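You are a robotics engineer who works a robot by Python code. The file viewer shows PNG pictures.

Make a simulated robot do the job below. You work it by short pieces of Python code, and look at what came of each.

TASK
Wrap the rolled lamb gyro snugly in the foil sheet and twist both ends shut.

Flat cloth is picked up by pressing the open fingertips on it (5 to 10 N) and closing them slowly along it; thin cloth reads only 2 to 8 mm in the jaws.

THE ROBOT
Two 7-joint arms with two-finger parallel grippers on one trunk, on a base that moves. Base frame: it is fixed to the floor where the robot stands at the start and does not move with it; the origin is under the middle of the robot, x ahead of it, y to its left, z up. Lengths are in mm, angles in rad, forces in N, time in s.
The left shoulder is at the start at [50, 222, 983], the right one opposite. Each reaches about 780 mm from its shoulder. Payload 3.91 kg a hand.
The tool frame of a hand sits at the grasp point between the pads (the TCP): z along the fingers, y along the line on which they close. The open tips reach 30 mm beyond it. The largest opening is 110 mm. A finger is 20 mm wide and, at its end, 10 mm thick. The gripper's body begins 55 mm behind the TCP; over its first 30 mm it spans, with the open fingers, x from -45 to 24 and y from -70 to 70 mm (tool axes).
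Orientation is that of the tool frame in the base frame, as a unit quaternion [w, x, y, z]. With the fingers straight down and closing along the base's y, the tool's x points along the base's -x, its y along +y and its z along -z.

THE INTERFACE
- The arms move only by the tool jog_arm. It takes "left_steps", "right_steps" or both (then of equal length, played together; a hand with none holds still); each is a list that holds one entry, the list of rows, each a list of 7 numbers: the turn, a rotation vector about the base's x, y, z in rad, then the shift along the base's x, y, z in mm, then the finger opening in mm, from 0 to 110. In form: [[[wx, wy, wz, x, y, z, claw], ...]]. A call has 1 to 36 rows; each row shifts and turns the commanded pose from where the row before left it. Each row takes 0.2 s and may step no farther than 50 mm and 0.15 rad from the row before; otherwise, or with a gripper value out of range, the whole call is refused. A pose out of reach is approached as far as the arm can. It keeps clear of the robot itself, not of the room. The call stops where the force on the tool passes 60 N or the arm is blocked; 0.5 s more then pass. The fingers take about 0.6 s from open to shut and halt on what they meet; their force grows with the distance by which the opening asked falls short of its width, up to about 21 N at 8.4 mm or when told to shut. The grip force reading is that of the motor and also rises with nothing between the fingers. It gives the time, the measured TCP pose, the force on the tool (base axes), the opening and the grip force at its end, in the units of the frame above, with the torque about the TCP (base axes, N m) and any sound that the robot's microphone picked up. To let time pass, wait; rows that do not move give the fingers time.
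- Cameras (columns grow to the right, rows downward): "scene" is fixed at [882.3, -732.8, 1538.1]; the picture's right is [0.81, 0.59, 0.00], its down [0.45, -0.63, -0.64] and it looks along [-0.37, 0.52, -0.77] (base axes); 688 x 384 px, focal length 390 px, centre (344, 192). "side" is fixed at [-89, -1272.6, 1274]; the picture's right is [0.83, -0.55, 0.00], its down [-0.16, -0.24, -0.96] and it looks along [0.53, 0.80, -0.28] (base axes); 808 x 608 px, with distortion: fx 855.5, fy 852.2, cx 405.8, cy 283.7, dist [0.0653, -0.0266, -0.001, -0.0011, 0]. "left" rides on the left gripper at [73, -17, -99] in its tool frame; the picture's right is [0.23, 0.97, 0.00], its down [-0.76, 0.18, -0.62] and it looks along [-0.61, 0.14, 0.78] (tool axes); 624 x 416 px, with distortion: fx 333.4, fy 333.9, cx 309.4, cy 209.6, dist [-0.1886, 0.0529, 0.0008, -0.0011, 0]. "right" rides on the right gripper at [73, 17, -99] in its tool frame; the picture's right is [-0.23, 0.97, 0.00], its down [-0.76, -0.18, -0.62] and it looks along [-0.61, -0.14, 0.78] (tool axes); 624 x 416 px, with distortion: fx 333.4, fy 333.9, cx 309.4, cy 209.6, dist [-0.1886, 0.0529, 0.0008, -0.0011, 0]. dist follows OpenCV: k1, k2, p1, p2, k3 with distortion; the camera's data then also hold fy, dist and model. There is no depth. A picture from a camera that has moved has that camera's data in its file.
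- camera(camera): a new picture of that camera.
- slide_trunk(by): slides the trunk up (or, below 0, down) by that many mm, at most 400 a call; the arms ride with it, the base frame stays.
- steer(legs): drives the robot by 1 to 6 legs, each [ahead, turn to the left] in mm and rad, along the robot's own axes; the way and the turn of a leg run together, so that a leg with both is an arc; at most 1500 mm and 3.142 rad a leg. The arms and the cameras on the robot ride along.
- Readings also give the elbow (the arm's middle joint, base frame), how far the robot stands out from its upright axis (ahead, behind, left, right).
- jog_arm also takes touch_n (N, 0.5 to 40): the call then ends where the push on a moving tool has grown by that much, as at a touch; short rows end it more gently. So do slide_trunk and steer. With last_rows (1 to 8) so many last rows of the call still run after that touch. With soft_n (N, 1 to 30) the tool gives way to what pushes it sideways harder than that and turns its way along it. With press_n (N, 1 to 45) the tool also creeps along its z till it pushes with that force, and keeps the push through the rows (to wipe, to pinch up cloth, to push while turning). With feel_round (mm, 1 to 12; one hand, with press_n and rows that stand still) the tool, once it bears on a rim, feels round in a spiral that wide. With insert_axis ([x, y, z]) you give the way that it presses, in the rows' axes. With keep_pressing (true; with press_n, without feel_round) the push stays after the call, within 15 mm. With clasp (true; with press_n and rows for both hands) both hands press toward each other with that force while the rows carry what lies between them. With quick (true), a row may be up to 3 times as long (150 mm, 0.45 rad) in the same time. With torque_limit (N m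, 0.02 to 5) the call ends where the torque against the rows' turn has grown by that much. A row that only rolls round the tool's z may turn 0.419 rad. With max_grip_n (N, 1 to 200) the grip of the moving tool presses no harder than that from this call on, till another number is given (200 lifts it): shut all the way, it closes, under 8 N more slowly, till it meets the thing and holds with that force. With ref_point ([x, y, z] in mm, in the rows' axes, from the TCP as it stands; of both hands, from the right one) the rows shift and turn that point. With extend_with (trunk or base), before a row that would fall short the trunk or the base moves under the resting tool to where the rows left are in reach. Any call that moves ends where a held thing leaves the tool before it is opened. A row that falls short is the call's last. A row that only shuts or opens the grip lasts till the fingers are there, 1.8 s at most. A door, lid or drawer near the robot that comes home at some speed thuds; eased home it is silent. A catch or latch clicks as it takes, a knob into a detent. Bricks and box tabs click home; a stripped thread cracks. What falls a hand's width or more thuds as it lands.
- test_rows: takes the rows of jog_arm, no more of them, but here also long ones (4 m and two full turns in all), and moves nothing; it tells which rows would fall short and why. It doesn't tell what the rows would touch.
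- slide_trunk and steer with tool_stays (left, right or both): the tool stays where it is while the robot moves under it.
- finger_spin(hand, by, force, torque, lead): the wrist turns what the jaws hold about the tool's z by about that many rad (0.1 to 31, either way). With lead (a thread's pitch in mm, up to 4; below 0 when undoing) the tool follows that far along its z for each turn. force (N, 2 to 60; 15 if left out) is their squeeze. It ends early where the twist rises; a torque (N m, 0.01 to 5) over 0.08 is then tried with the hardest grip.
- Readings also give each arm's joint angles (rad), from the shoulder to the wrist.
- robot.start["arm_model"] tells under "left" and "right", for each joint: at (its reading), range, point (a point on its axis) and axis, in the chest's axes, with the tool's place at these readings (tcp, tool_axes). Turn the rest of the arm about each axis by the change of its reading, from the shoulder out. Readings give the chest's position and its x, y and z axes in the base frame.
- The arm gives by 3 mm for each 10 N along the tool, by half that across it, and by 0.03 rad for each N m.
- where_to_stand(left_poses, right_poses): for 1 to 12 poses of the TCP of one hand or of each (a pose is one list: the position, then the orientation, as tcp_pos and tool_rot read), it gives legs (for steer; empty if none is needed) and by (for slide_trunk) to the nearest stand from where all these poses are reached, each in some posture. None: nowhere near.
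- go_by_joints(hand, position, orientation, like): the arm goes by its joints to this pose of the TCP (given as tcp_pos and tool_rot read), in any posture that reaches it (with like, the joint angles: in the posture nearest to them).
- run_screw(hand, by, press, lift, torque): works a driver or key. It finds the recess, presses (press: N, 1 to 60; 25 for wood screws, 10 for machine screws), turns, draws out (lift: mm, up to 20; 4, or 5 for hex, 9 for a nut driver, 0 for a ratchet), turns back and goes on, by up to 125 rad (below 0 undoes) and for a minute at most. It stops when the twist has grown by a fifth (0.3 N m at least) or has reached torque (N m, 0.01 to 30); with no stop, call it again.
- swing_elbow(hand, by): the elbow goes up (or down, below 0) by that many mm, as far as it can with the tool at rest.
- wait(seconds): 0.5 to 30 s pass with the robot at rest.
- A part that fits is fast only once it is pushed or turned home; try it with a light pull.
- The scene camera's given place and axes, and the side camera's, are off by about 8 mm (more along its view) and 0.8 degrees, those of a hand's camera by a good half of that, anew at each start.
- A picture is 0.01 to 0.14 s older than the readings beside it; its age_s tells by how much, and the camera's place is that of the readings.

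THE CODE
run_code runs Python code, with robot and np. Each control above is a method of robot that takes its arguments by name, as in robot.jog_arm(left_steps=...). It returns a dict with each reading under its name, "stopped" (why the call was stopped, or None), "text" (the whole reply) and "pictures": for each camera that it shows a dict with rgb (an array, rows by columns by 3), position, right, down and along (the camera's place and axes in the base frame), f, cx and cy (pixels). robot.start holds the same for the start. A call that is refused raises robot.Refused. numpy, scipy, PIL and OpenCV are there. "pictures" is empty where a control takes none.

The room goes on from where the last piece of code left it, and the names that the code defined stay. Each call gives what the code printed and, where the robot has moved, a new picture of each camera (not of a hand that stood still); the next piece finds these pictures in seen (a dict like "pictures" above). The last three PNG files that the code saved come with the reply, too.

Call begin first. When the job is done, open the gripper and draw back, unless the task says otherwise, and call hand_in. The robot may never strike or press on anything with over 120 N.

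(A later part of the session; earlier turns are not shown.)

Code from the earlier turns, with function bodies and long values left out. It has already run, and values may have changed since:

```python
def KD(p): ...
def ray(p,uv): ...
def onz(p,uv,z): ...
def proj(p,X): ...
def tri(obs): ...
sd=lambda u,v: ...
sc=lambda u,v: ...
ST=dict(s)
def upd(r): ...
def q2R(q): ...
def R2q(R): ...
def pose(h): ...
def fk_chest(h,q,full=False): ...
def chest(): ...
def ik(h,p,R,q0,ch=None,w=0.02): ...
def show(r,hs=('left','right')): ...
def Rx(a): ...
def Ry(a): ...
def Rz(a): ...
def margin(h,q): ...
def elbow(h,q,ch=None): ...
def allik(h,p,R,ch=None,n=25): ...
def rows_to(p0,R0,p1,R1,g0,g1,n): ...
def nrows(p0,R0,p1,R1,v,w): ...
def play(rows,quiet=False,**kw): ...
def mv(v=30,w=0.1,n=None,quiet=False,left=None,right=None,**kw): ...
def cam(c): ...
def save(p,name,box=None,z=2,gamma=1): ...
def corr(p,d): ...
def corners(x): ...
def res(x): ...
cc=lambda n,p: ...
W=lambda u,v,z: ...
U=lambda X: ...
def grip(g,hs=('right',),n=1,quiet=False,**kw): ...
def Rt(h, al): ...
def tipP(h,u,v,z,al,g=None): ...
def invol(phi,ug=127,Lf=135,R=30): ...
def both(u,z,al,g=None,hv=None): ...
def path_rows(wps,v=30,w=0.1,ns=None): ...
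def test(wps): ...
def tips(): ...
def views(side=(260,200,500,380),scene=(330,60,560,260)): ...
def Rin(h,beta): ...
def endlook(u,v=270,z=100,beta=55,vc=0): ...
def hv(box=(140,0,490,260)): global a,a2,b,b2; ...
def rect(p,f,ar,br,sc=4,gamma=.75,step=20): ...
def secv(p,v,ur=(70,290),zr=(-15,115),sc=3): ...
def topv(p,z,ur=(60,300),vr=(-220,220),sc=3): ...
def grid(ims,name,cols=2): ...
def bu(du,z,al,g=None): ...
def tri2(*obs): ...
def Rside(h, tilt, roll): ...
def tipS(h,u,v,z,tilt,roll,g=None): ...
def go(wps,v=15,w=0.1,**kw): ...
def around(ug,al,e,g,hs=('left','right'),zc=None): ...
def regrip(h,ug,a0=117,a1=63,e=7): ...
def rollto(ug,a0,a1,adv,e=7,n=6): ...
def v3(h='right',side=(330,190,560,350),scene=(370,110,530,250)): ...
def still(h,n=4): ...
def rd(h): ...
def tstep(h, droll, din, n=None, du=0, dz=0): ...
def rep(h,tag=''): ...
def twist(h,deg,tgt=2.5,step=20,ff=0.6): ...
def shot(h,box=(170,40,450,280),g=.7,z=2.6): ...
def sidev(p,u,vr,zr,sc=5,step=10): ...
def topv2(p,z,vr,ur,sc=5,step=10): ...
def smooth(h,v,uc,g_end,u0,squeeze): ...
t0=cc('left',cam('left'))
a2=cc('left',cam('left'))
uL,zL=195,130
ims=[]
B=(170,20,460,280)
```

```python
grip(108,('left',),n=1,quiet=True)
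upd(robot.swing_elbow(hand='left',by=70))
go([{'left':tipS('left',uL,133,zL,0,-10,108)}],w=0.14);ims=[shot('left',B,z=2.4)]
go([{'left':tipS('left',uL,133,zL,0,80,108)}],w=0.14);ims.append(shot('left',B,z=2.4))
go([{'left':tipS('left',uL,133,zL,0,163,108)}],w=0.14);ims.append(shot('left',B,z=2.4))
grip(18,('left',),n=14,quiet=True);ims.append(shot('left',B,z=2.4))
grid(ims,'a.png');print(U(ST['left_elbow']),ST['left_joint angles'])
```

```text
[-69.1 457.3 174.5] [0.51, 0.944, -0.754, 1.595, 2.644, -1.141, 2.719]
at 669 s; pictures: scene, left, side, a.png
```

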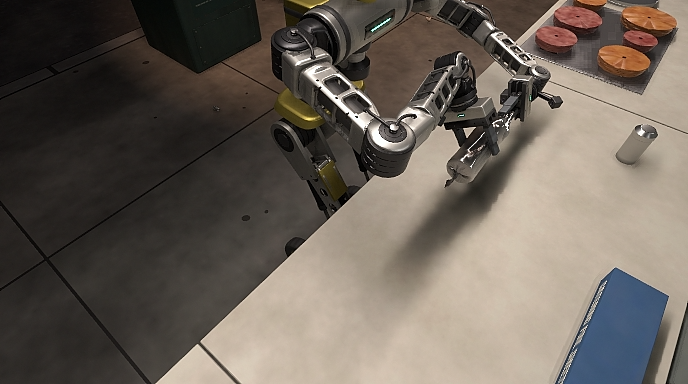

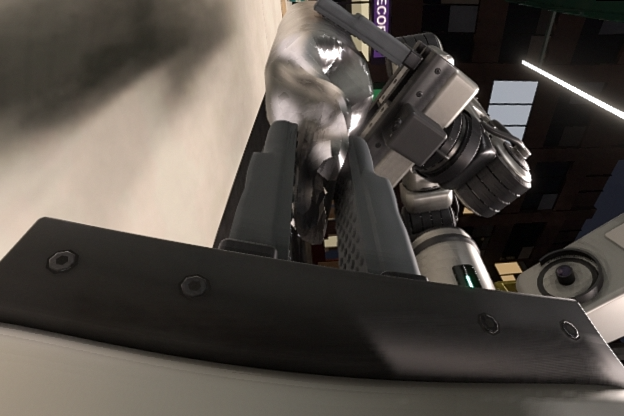

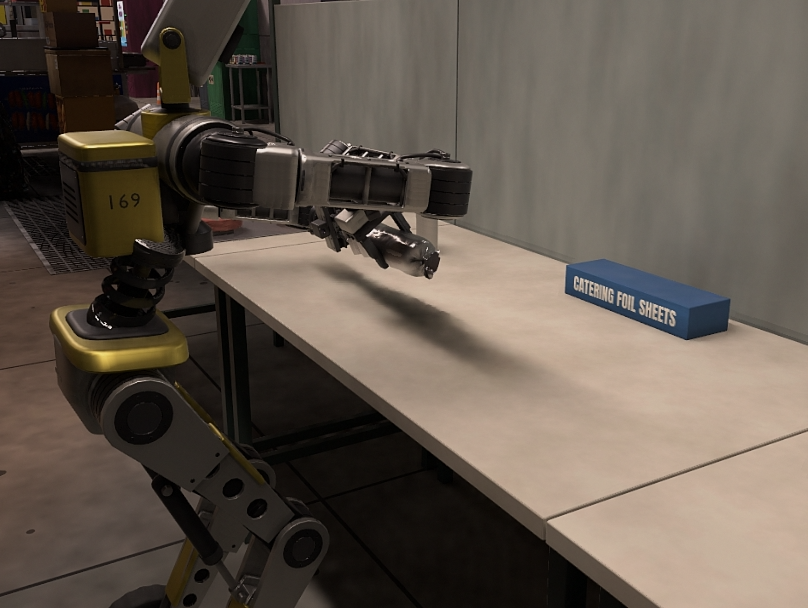

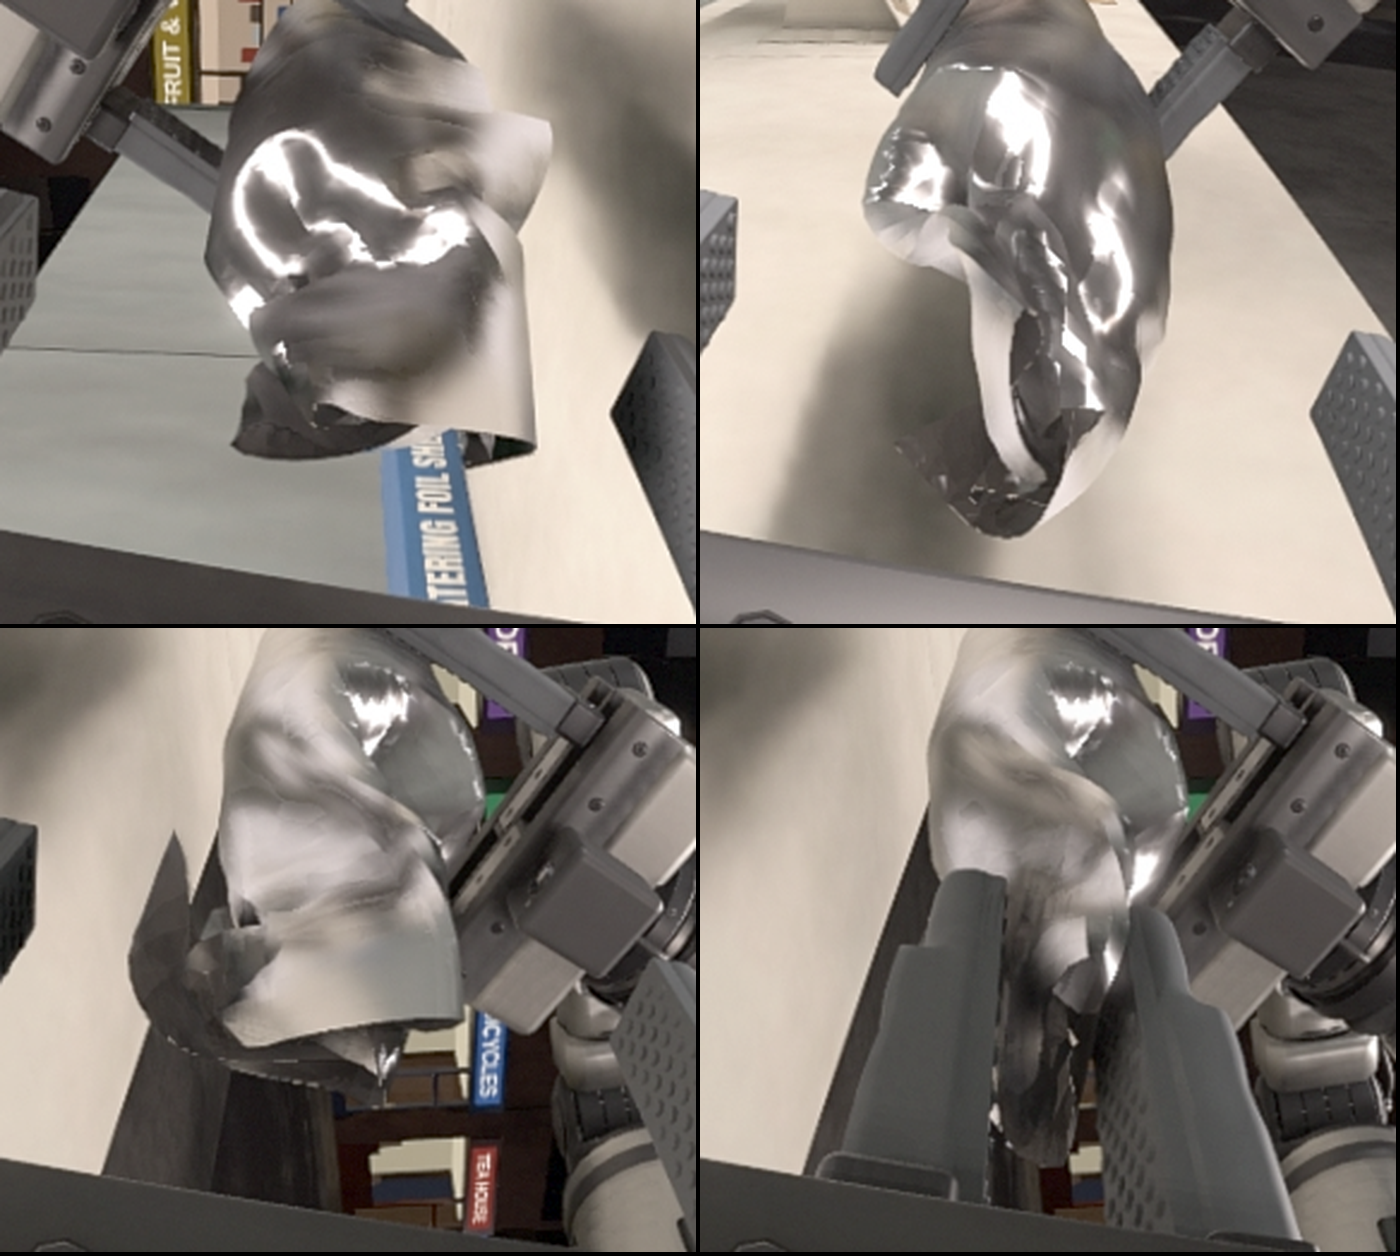

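```python
grip(26,('left',),n=2,quiet=True)
go([{'left':tipS('left',uL+1,139,zL+1,0,163,26)}],v=3)
grip(0,('left',),n=6,quiet=True);still('left');rep('left','shut')
for i in range(4):
    tstep('left',0,-1.2);ten=rep('left')
    if ten>2: break
twist('left',-160,ff=0.7);ims=[shot('left',B,z=2.4)]
twist('left',-80,ff=0.9);ims.append(shot('left',B,z=2.4))
twist('left',-80,ff=0.9);ims.append(shot('left',B,z=2.4))
grid(ims,'a.png');print(U(ST['left_elbow']))
```

```text
shut tip [194.8 139.8 133.2] ten 0.2 F [-0.6 -0.2  0.7] T [0.03 0.   0.02] Fother [-1.  -0.2 -2.7] gap 2.8 q7 2.721
 tip [194.6 139.5 132.9] ten 0.8 F [-0.4 -0.8 -0.2] T [-0.04 -0.07 -0.02] Fother [-0.   0.3 -2.7] gap 2.8 q7 2.719
 tip [194.6 141.  132.7] ten 0.5 F [ 0.4 -0.5  0. ] T [-0.    0.02 -0.02] Fother [-0.6  0.4 -2.3] gap 2.8 q7 2.719
 tip [195.6 142.5 132.3] ten 0.7 F [-1.  -0.7 -0.5] T [-0.01 -0.   -0.01] Fother [-0.8  1.1 -2.4] gap 2.8 q7 2.719
 tip [194.6 143.5 132.1] ten 0.8 F [ 0.5 -0.8  0.1] T [-0.03  0.04 -0.03] Fother [ 0.6  1.5 -1.8] gap 2.8 q7 2.717
20 tip [194.5 144.  132. ] ten 0.4 F [ 0.9 -0.4  0.3] Tv 0.00 gap 2.9 q7 2.41
40 tip [195.3 144.9 130.6] ten 2.4 F [ 0.3 -2.   0.5] Tv 0.04 gap 2.9 q7 2.122
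60 tip [194.9 144.  131.8] ten 2.0 F [ 0.2 -2.2  0.5] Tv -0.00 gap 2.9 q7 1.819
80 tip [194.8 142.9 130.6] ten 2.5 F [-0.8 -2.4  0.4] Tv 0.01 gap 3.0 q7 1.504
100 tip [196.6 141.7 133.1] ten 1.1 F [ 0.  -0.8  0.5] Tv 0.05 gap 3.0 q7 1.201
120 tip [196.5 142.1 133.5] ten 3.0 F [-0.4 -2.7 -0.3] Tv 0.02 gap 3.0 q7 0.887
140 tip [196.3 141.2 132. ] ten 1.6 F [-0.  -1.5  0.5] Tv 0.04 gap 3.0 q7 0.564
160 tip [194.9 141.6 131.6] ten 2.5 F [-0.8 -2.3 -0.3] Tv 0.05 gap 3.0 q7 0.244
180 tip [195.7 139.3 131.7] ten 2.4 F [ 0.4 -1.6  0.5] Tv -0.01 gap 3.0 q7 -0.079
200 tip [195.6 139.  131.6] ten 2.4 F [ 0.6 -2.5  0.6] Tv 0.03 gap 3.0 q7 -0.401
220 tip [195.  138.4 130.8] ten 1.4 F [ 0.2 -1.3 -0.2] Tv 0.02 gap 2.9 q7 -0.731
240 tip [196.3 138.8 130.7] ten 1.6 F [ 0.  -1.8  0.1] Tv 0.00 gap 2.9 q7 -1.063
260 tip [195.4 139.  130.1] ten 1.9 F [ 0.5 -1.6  0.7] Tv 0.01 gap 2.9 q7 -1.398
280 tip [195.2 138.5 130. ] ten 1.8 F [ 1.1 -2.1 -0.3] Tv 0.02 gap 2.9 q7 -1.731
300 tip [195.6 138.6 130. ] ten 2.1 F [-0.3 -2.7  0.1] Tv -0.01 gap 2.9 q7 -2.073
320 tip [196.9 136.6 130.4] ten 1.7 F [ 0.4 -2.2  0.6] Tv -0.02 gap 2.9 q7 -2.41
[-79.8 309.3  62.7]
at 707 s; pictures: scene, left, side, a.png
```

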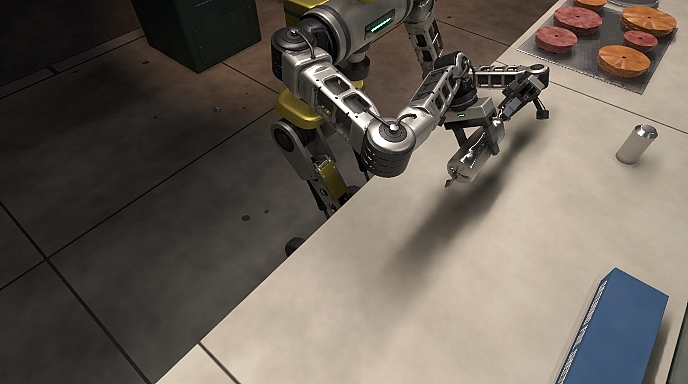

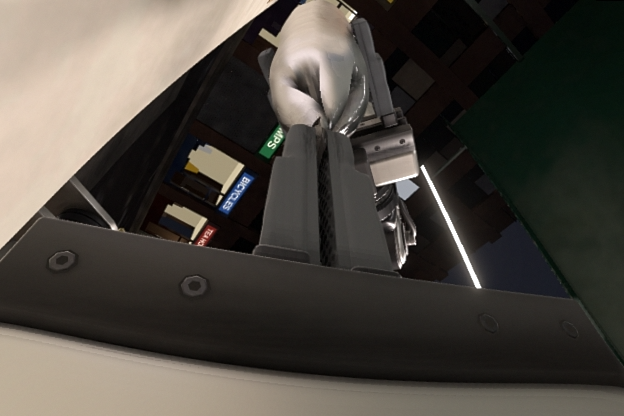

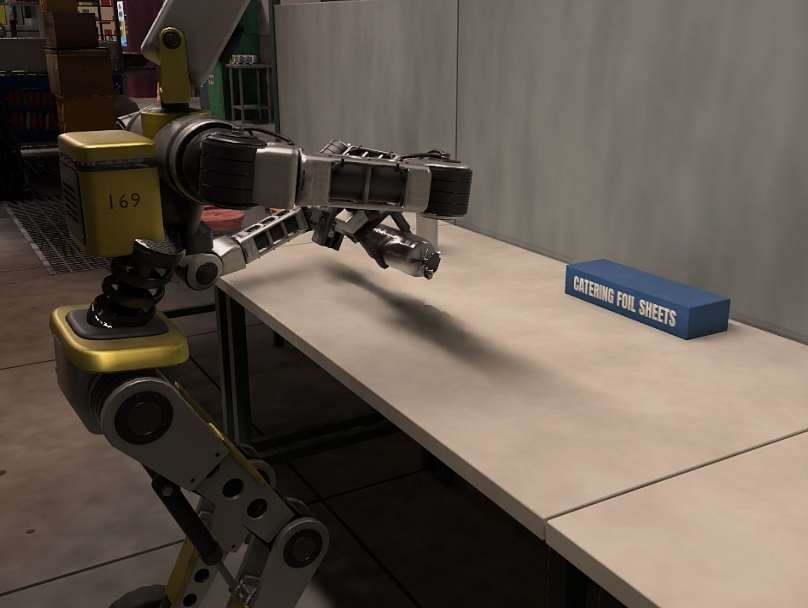

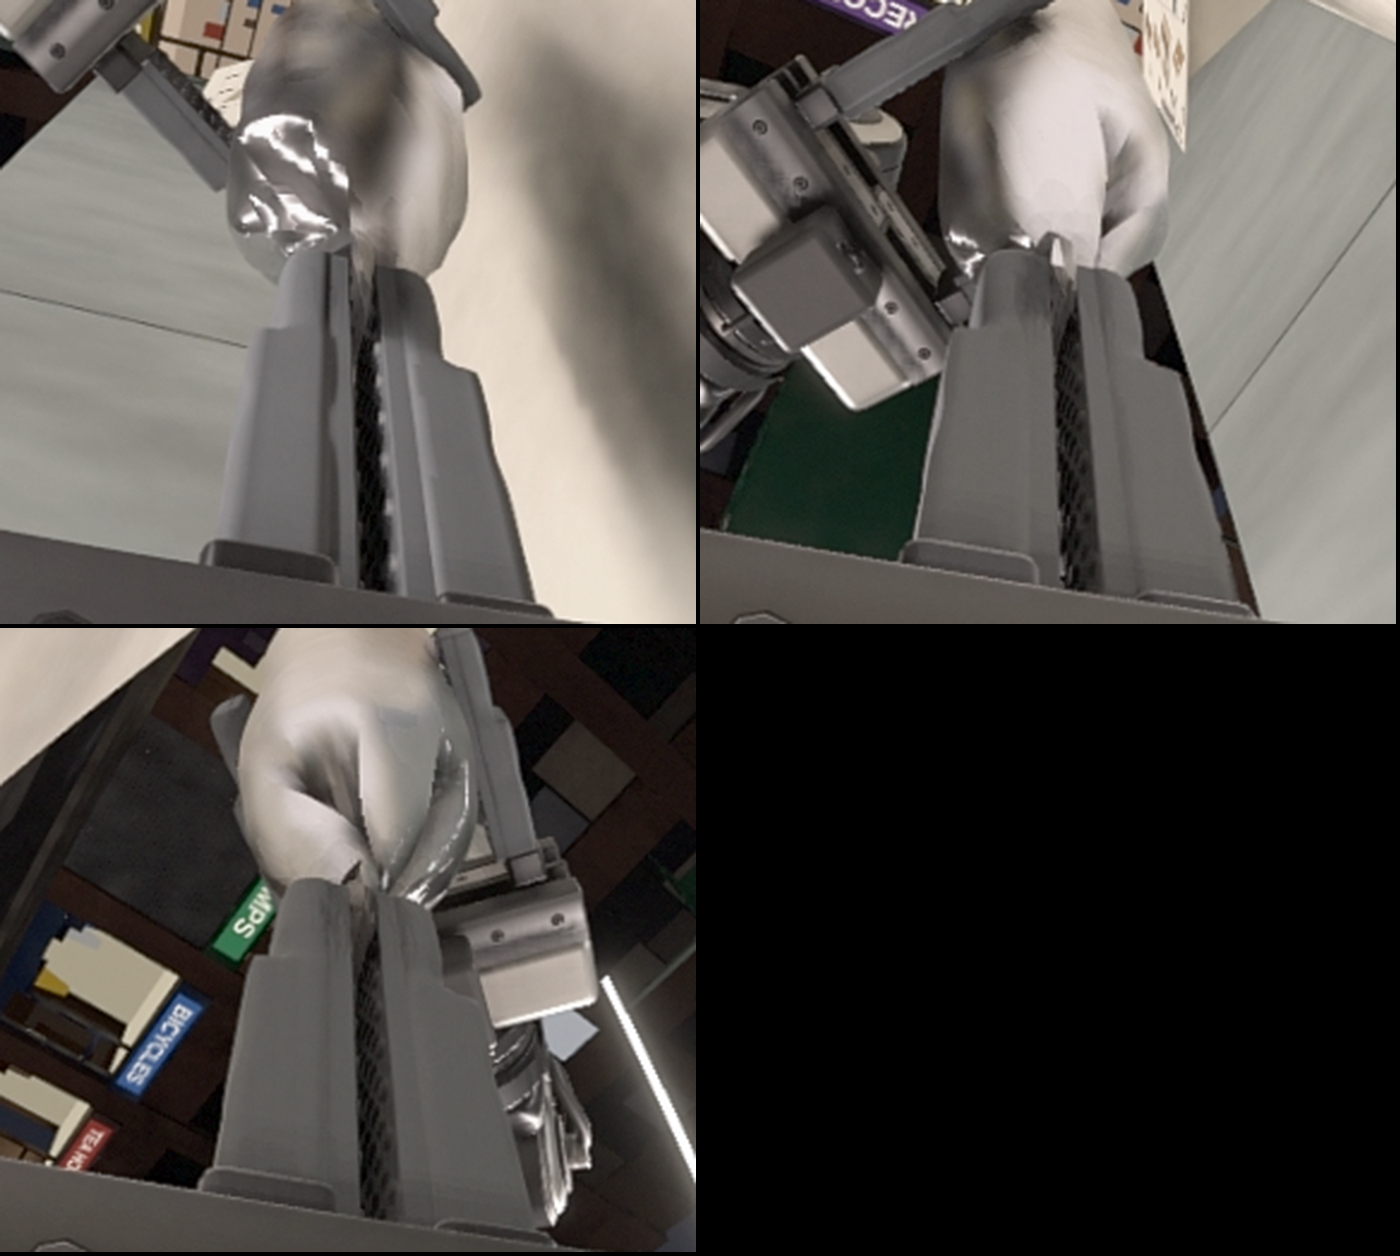

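```python
grip(50,('left',),n=8,quiet=True)
ims=[shot('left',B,z=2.4)]
grip(100,('left',),n=2,quiet=True)
upd(robot.swing_elbow(hand='left',by=90))
go([{'left':tipS('left',196,128,131,0,-70,100)}],w=0.14);ims.append(shot('left',B,z=2.4))
go([{'left':tipS('left',196,128,131,0,10,100)}],w=0.14);ims.append(shot('left',B,z=2.4));t1=cc('left',cam('left'))
go([{'left':tipS('left',196,128,131,0,100,100)}],w=0.14);ims.append(shot('left',B,z=2.4))
go([{'left':tipS('left',196,205,135,0,90,110)},{'left':tipS('left',196,200,155,30,90,110)}],v=15)
t0=cc('left',cam('left'))
grid(ims,'a.png');grid([topv2(t0,131,(40,200),(140,250)),sidev(t1,196,(40,200),(75,185))],'b.png')
```

```text
at 723 s; pictures: scene, left, side, a.png, b.png
```

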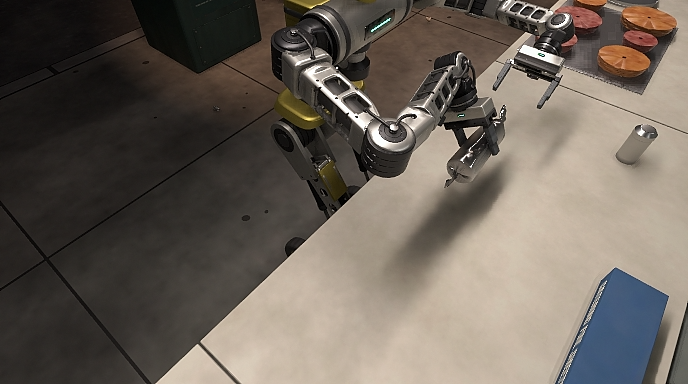

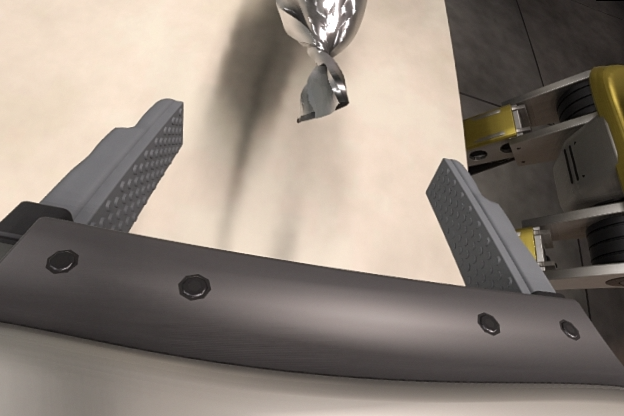

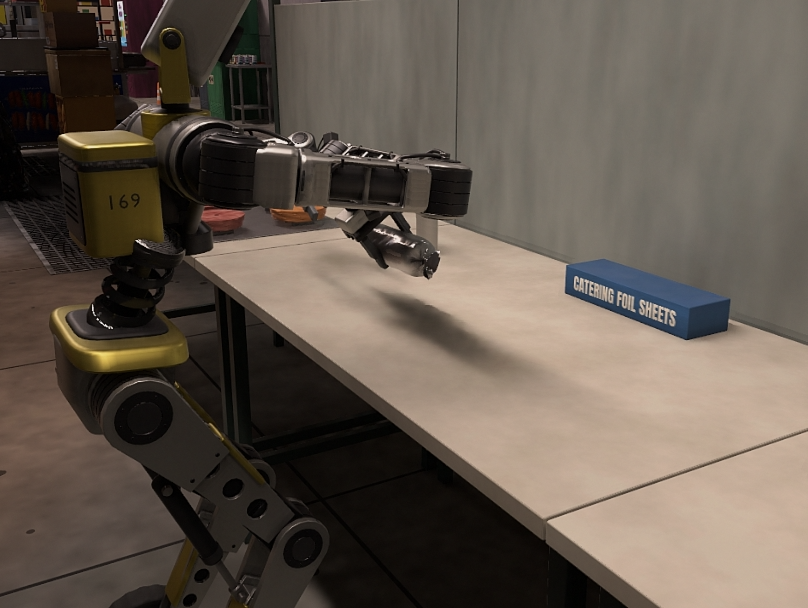

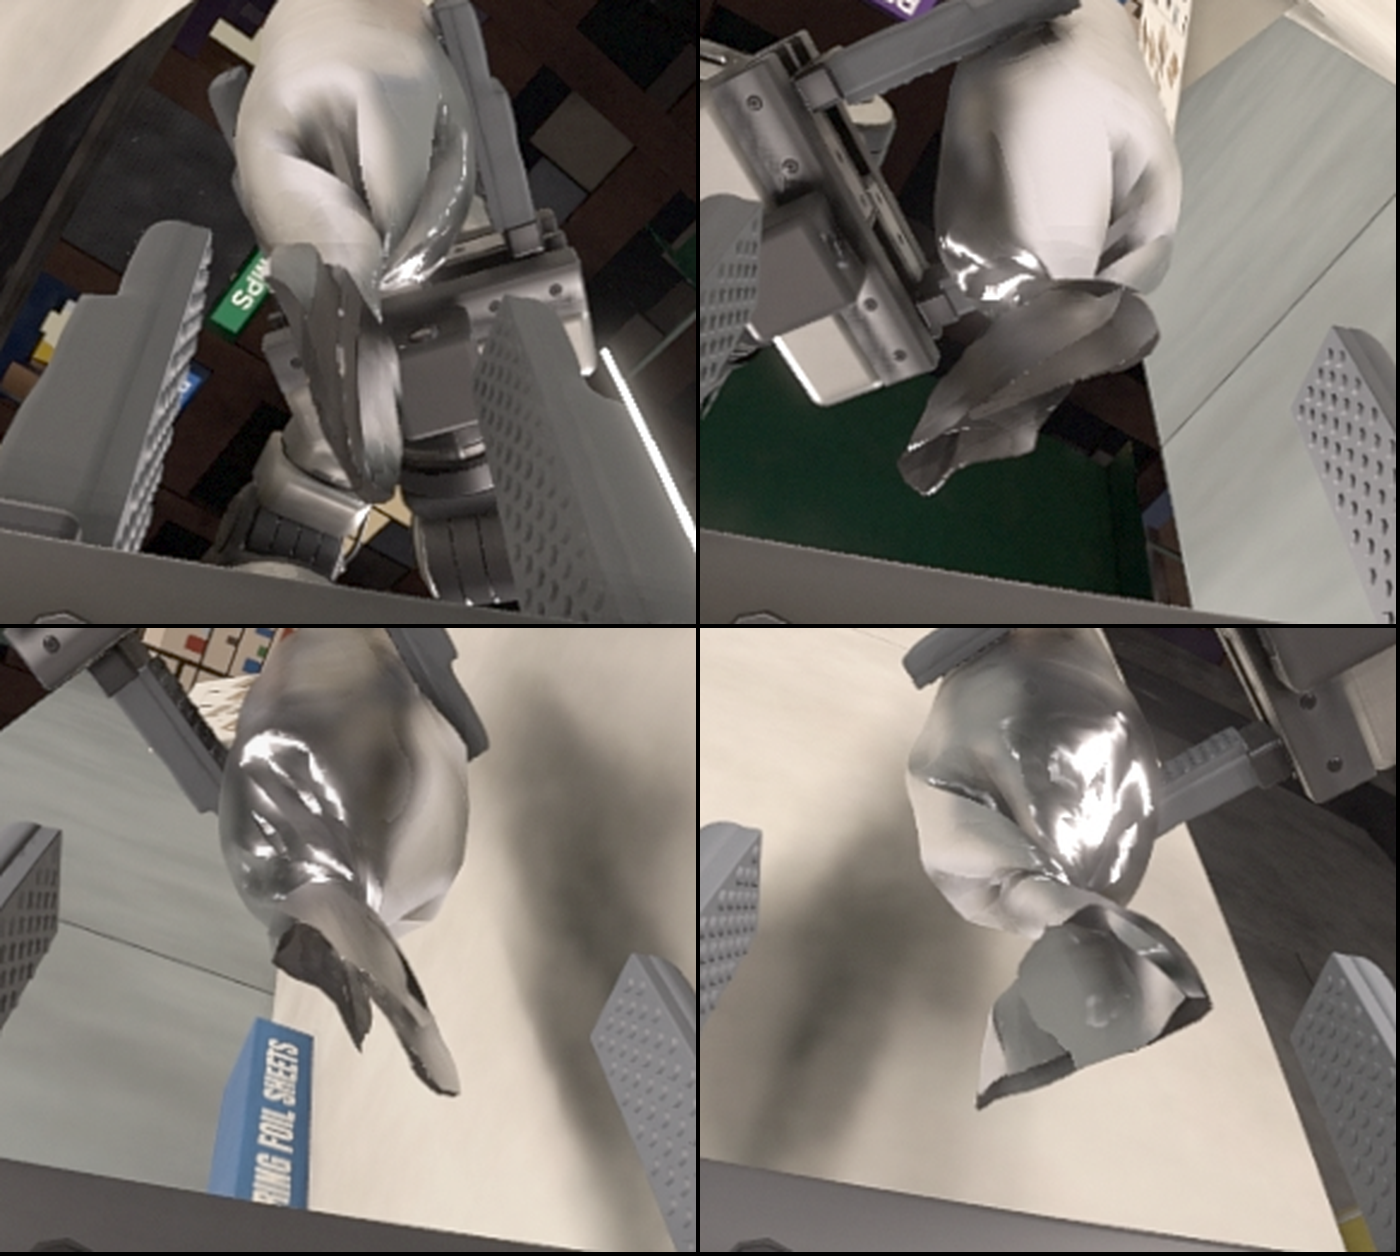

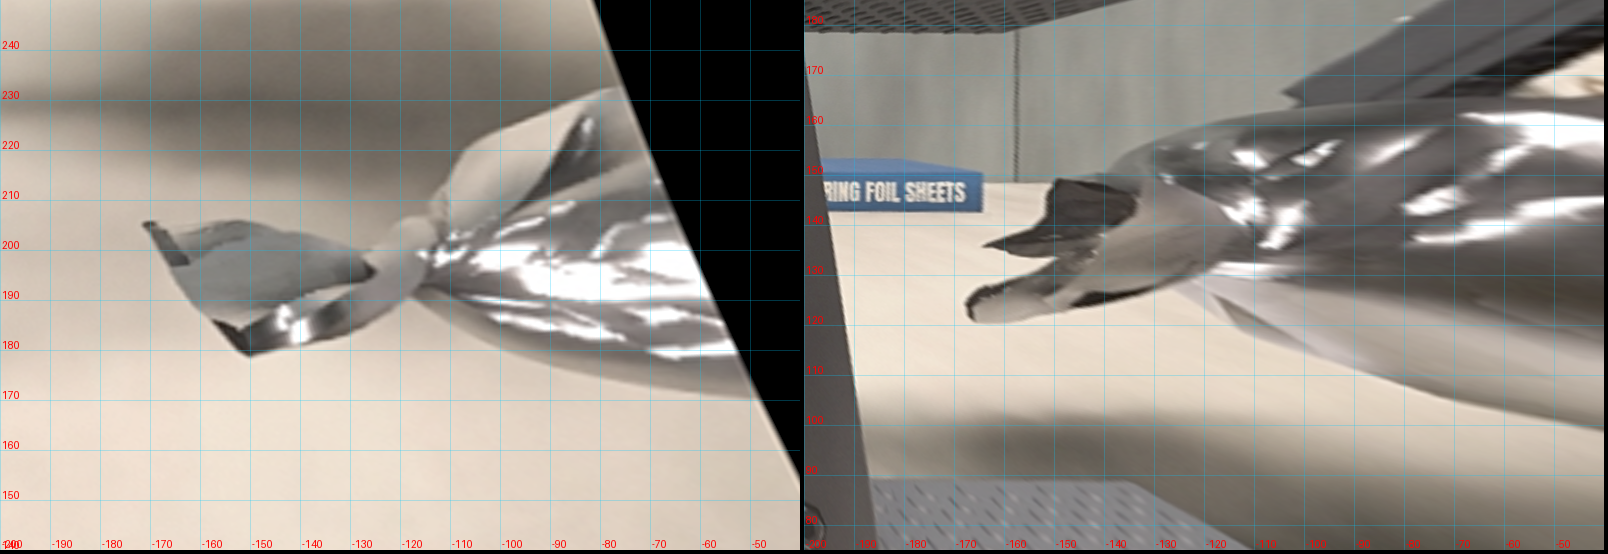

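```python
go([{'left':tipS('left',196,200,136,0,52,80)},{'left':tipS('left',197,127,134,0,52,70)}],v=8,w=0.14)
grip(0,('left',),n=12,quiet=True);still('left');rep('left','shut')
twist('left',-100,ff=0.8);ims=[shot('left',B,z=2.4)]
twist('left',-100,ff=0.9);ims.append(shot('left',B,z=2.4))
grid(ims,'a.png');print(U(ST['left_elbow']))
```

```text
shut tip [195.6 125.6 134.1] ten 0.6 F [-0.2 -0.6 -0.1] T [-0.02  0.01  0.05] Fother [ 0.7  0.9 -2.4] gap 2.6 q7 0.977
340 tip [196.2 126.2 134. ] ten 2.3 F [-0.1 -2.5  0. ] Tv 0.03 gap 2.6 q7 0.67
360 tip [195.5 125.3 134.3] ten 1.4 F [-0.4 -1.8  1.1] Tv 0.01 gap 2.6 q7 0.36
380 tip [195.1 125.4 134.8] ten 0.9 F [ 0.3 -0.9  0.1] Tv 0.04 gap 2.6 q7 0.037
400 tip [195.2 125.9 134.6] ten 1.8 F [ 0.4 -2.2  0.6] Tv 0.04 gap 2.6 q7 -0.283
420 tip [193.7 125.5 135.3] ten 2.0 F [-0.1 -2.   0.6] Tv 0.02 gap 2.6 q7 -0.607
440 tip [196.3 124.2 135. ] ten 1.9 F [-0.3 -1.7  0.3] Tv 0.00 gap 2.6 q7 -0.932
460 tip [196.  124.2 133.9] ten 1.2 F [-0.6 -0.7 -1. ] Tv 0.03 gap 2.6 q7 -1.264
480 tip [195.6 124.4 134.1] ten 1.7 F [ 0.9 -1.7  0.1] Tv 0.04 gap 2.6 q7 -1.597
500 tip [195.8 124.3 134.1] ten 1.8 F [ 0.6 -1.8 -0.1] Tv 0.05 gap 2.6 q7 -1.936
520 tip [195.5 124.3 133.9] ten 2.1 F [ 0.  -1.9  0.9] Tv 0.03 gap 2.6 q7 -2.271
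[-83.7 324.8  64.2]
at 746 s; pictures: scene, left, side, a.png
```

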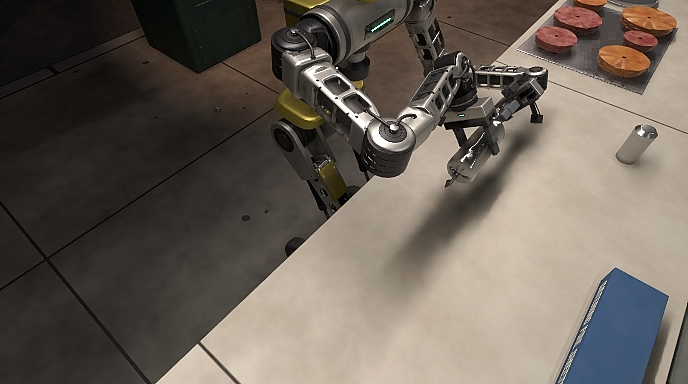

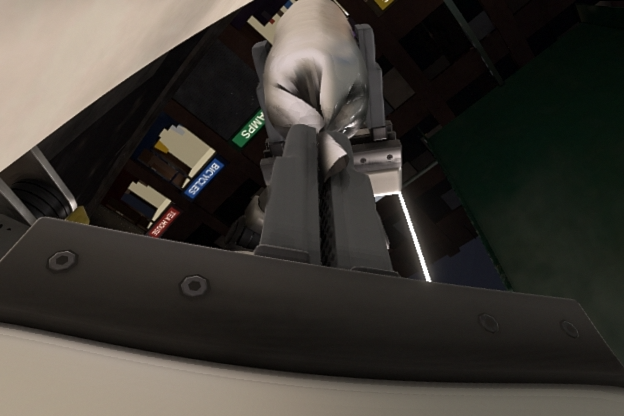

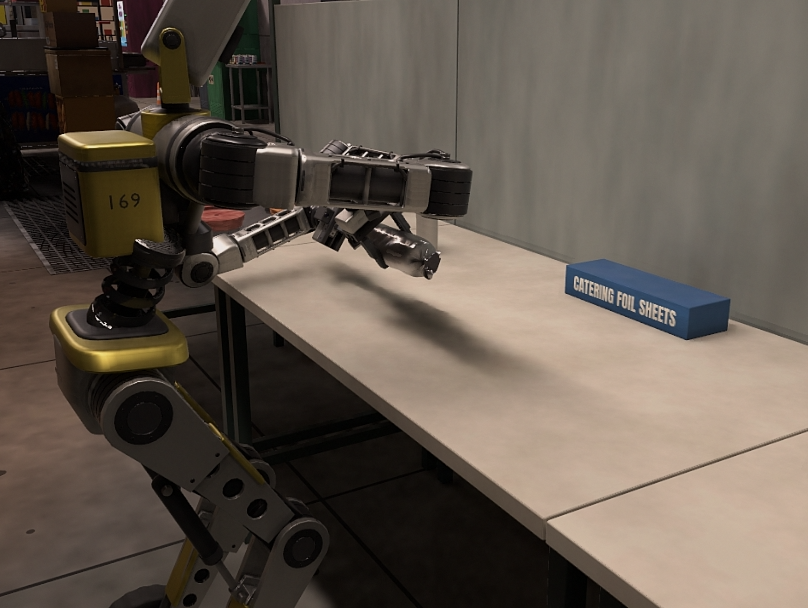

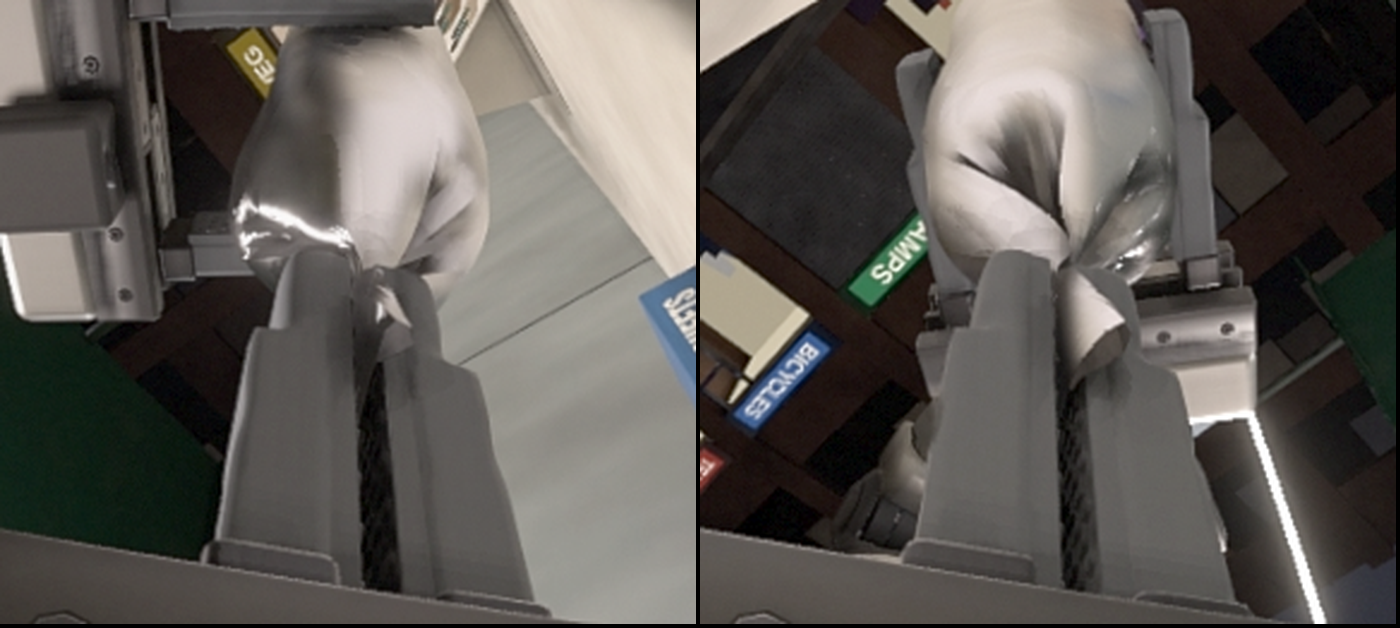

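```python
tstep('left',0,1.0)
grip(50,('left',),n=8,quiet=True)
ims=[shot('left',B,z=2.4)]
grip(100,('left',),n=2,quiet=True)
upd(robot.swing_elbow(hand='left',by=90))
go([{'left':tipS('left',196,120,133,0,-70,100)}],w=0.14);ims.append(shot('left',B,z=2.4))
go([{'left':tipS('left',196,120,133,0,10,100)}],w=0.14);ims.append(shot('left',B,z=2.4));t1=cc('left',cam('left'))
go([{'left':tipS('left',196,120,133,0,100,100)}],w=0.14);ims.append(shot('left',B,z=2.4))
go([{'left':tipS('left',196,190,135,0,90,110)},{'left':tipS('left',196,160,135,30,90,110)}],v=15)
t0=cc('left',cam('left'))
grid(ims,'a.png');grid([topv2(t0,133,(40,200),(140,250)),sidev(t1,196,(40,200),(75,185))],'b.png')
```

```text
at 764 s; pictures: scene, left, side, a.png, b.png
```

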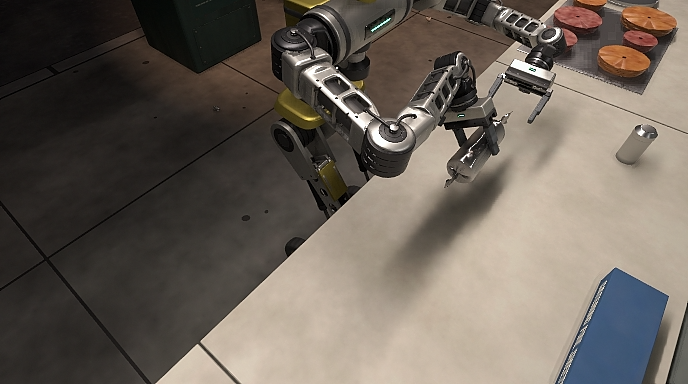

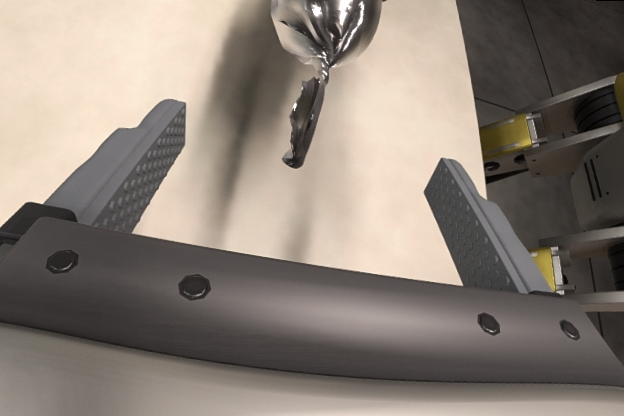

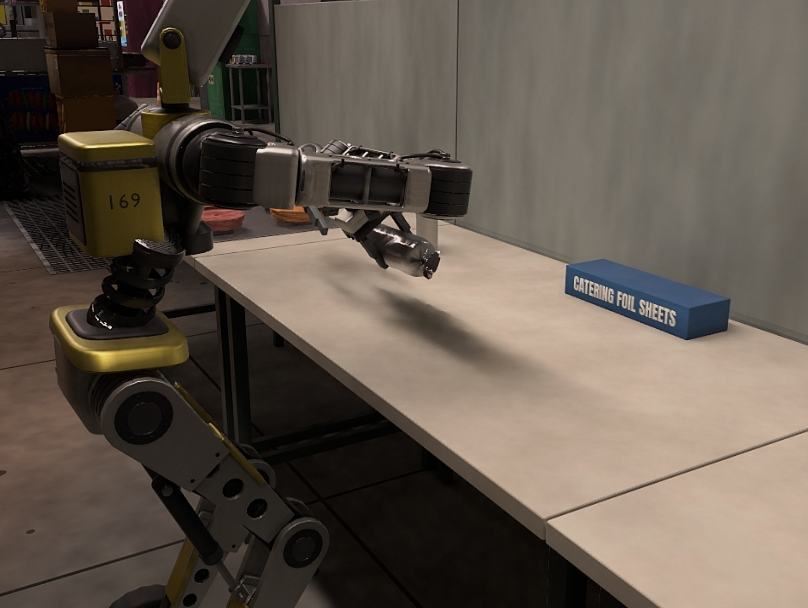

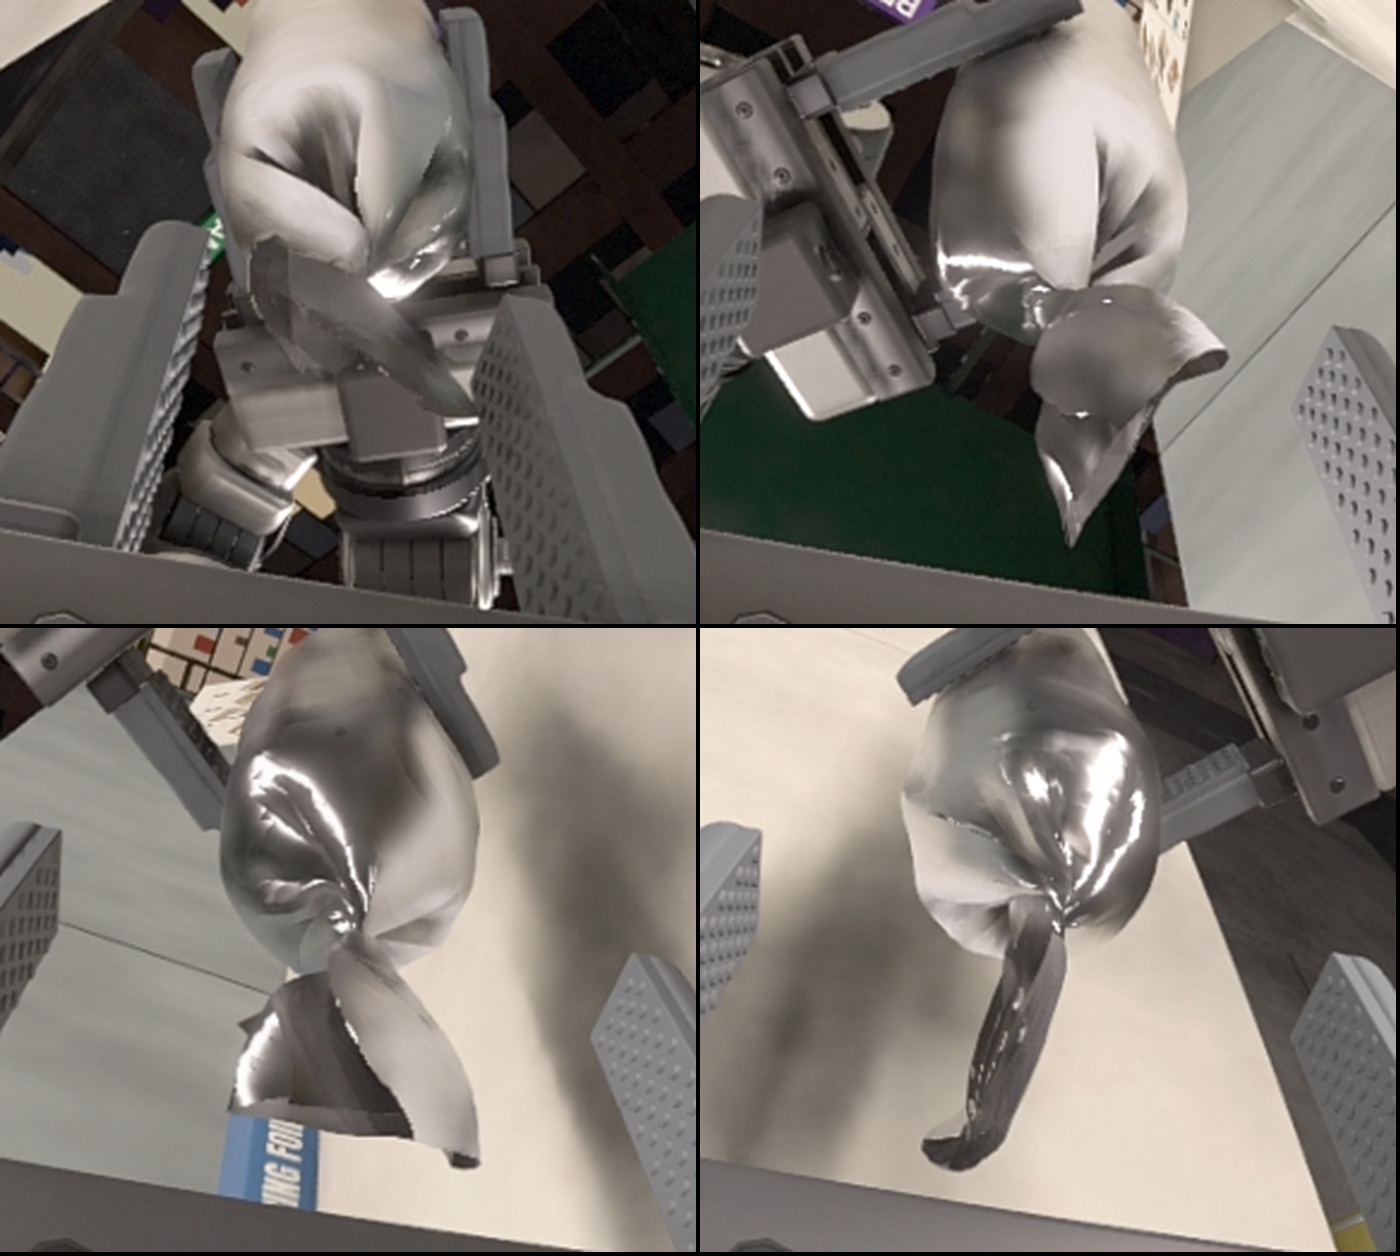

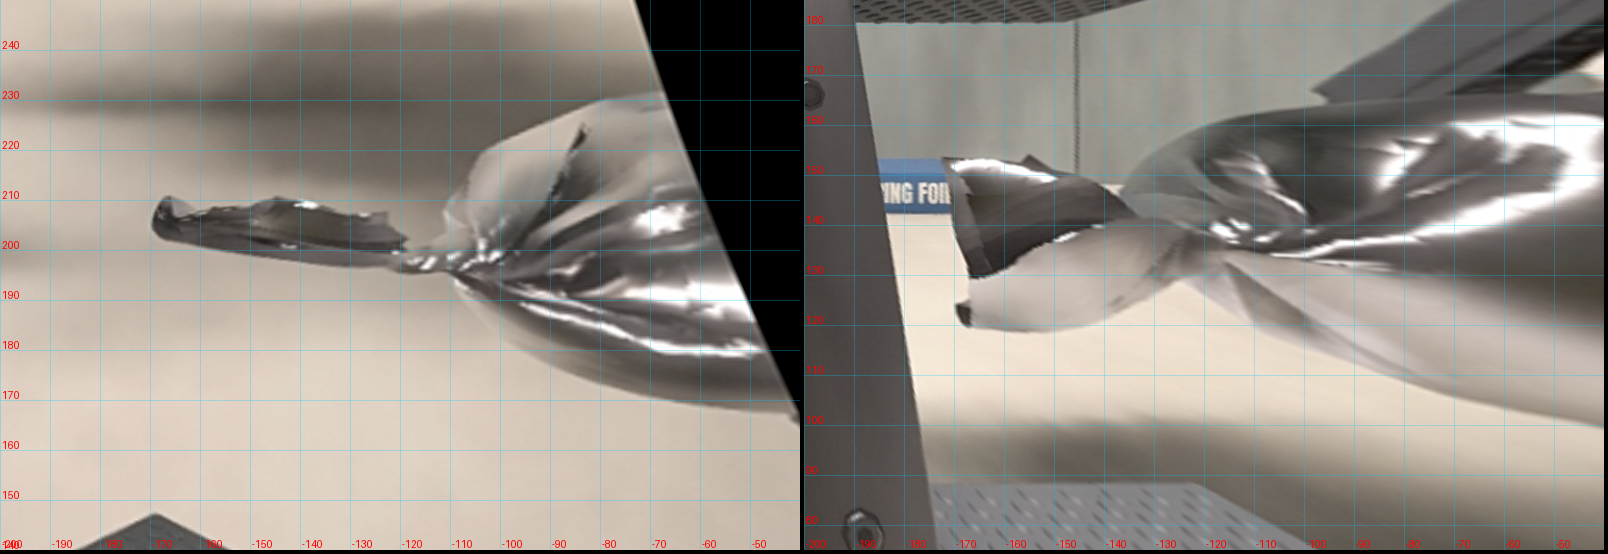

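```python
go([{'left':tipS('left',198,185,135,0,90,80)},{'left':tipS('left',198,120,134,0,90,70)}],v=8,w=0.14)
grip(0,('left',),n=12,quiet=True);still('left');rep('left','shut')
twist('left',-80,ff=1.0);ims=[shot('left',B,z=2.4)]
twist('left',-80,ff=1.0);ims.append(shot('left',B,z=2.4))
grid(ims,'a.png');print(U(ST['left_elbow']))
```

```text
shut tip [198.8 119.3 133.5] ten -0.1 F [-0.4  0.1  0.2] T [-0.01 -0.02 -0.01] Fother [ 0.3  0.2 -3.4] gap 2.8 q7 1.571
540 tip [197.4 119.8 133.9] ten 0.6 F [-0.1 -0.6 -0.3] Tv 0.01 gap 2.8 q7 1.271
560 tip [198.5 121.3 134.1] ten 1.8 F [-0.6 -1.2 -1.3] Tv 0.02 gap 2.3 q7 0.962
580 tip [197.4 119.3 133.5] ten 0.7 F [-0.4 -1.1 -0.5] Tv 0.04 gap 2.3 q7 0.649
600 tip [197.  119.4 133.5] ten 2.0 F [-0.4 -1.7 -0.3] Tv 0.02 gap 2.3 q7 0.326
620 tip [197.  119.1 133.4] ten 2.1 F [-0.7 -2.2  0.4] Tv -0.02 gap 2.3 q7 0.007
640 tip [198.  118.1 133.1] ten 1.8 F [ 0.5 -1.8  0. ] Tv 0.08 gap 2.3 q7 -0.311
660 tip [197.6 117.7 133.6] ten 1.5 F [-0.3 -1.3  0.3] Tv 0.04 gap 2.3 q7 -0.635
680 tip [197.7 117.3 133.5] ten 2.1 F [ 0.1 -2.  -0.2] Tv 0.04 gap 2.3 q7 -0.967
[-83.1 359.6  79.7]
at 785 s; pictures: scene, left, side, a.png
```

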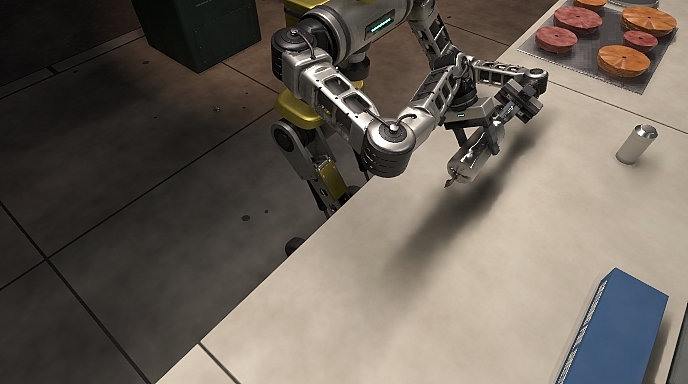

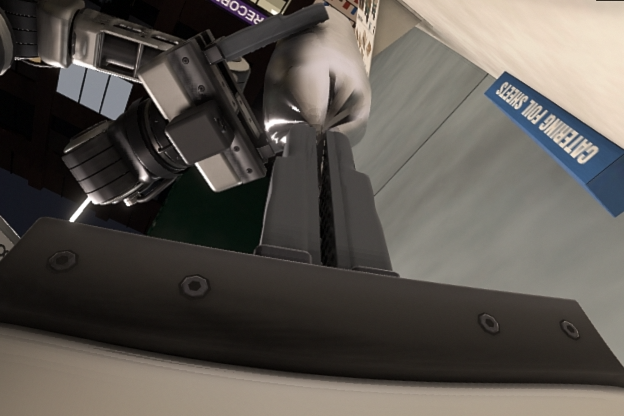

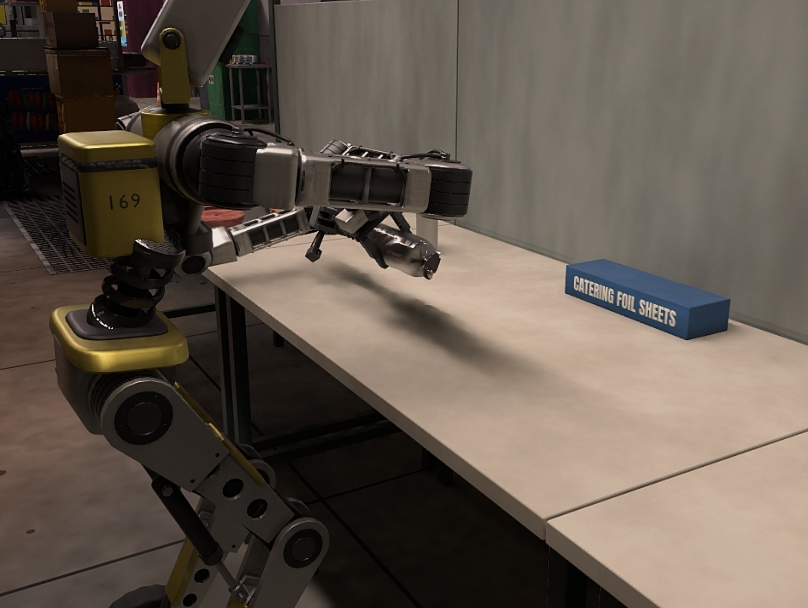

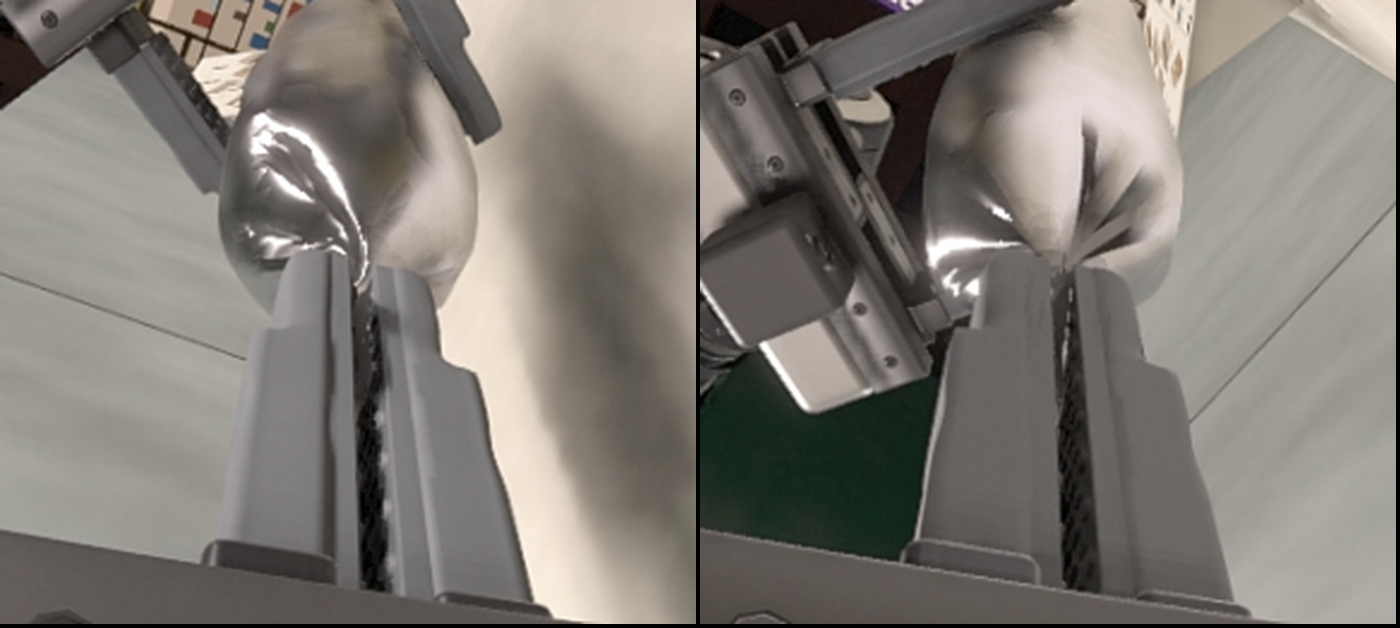

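```python
tstep('left',0,1.0)
grip(60,('left',),n=8,quiet=True)
ims=[shot('left',B,z=2.4)]
grip(106,('left',),n=2,quiet=True)
upd(robot.swing_elbow(hand='left',by=70))
go([{'left':tipS('left',197,112,133,0,-30,106)}],w=0.14);ims.append(shot('left',B,z=2.4))
go([{'left':tipS('left',197,112,133,0,20,106)}],w=0.14);ims.append(shot('left',B,z=2.4));t1=cc('left',cam('left'))
go([{'left':tipS('left',197,112,133,0,100,106)}],w=0.14);ims.append(shot('left',B,z=2.4))
go([{'left':tipS('left',197,190,135,0,90,110)},{'left':tipS('left',197,150,130,30,90,110)}],v=15)
t0=cc('left',cam('left'))
grid(ims,'a.png');grid([topv2(t0,133,(40,200),(140,250)),sidev(t1,197,(40,200),(75,185))],'b.png')
```

```text
at 805 s; pictures: scene, left, side, a.png, b.png
```

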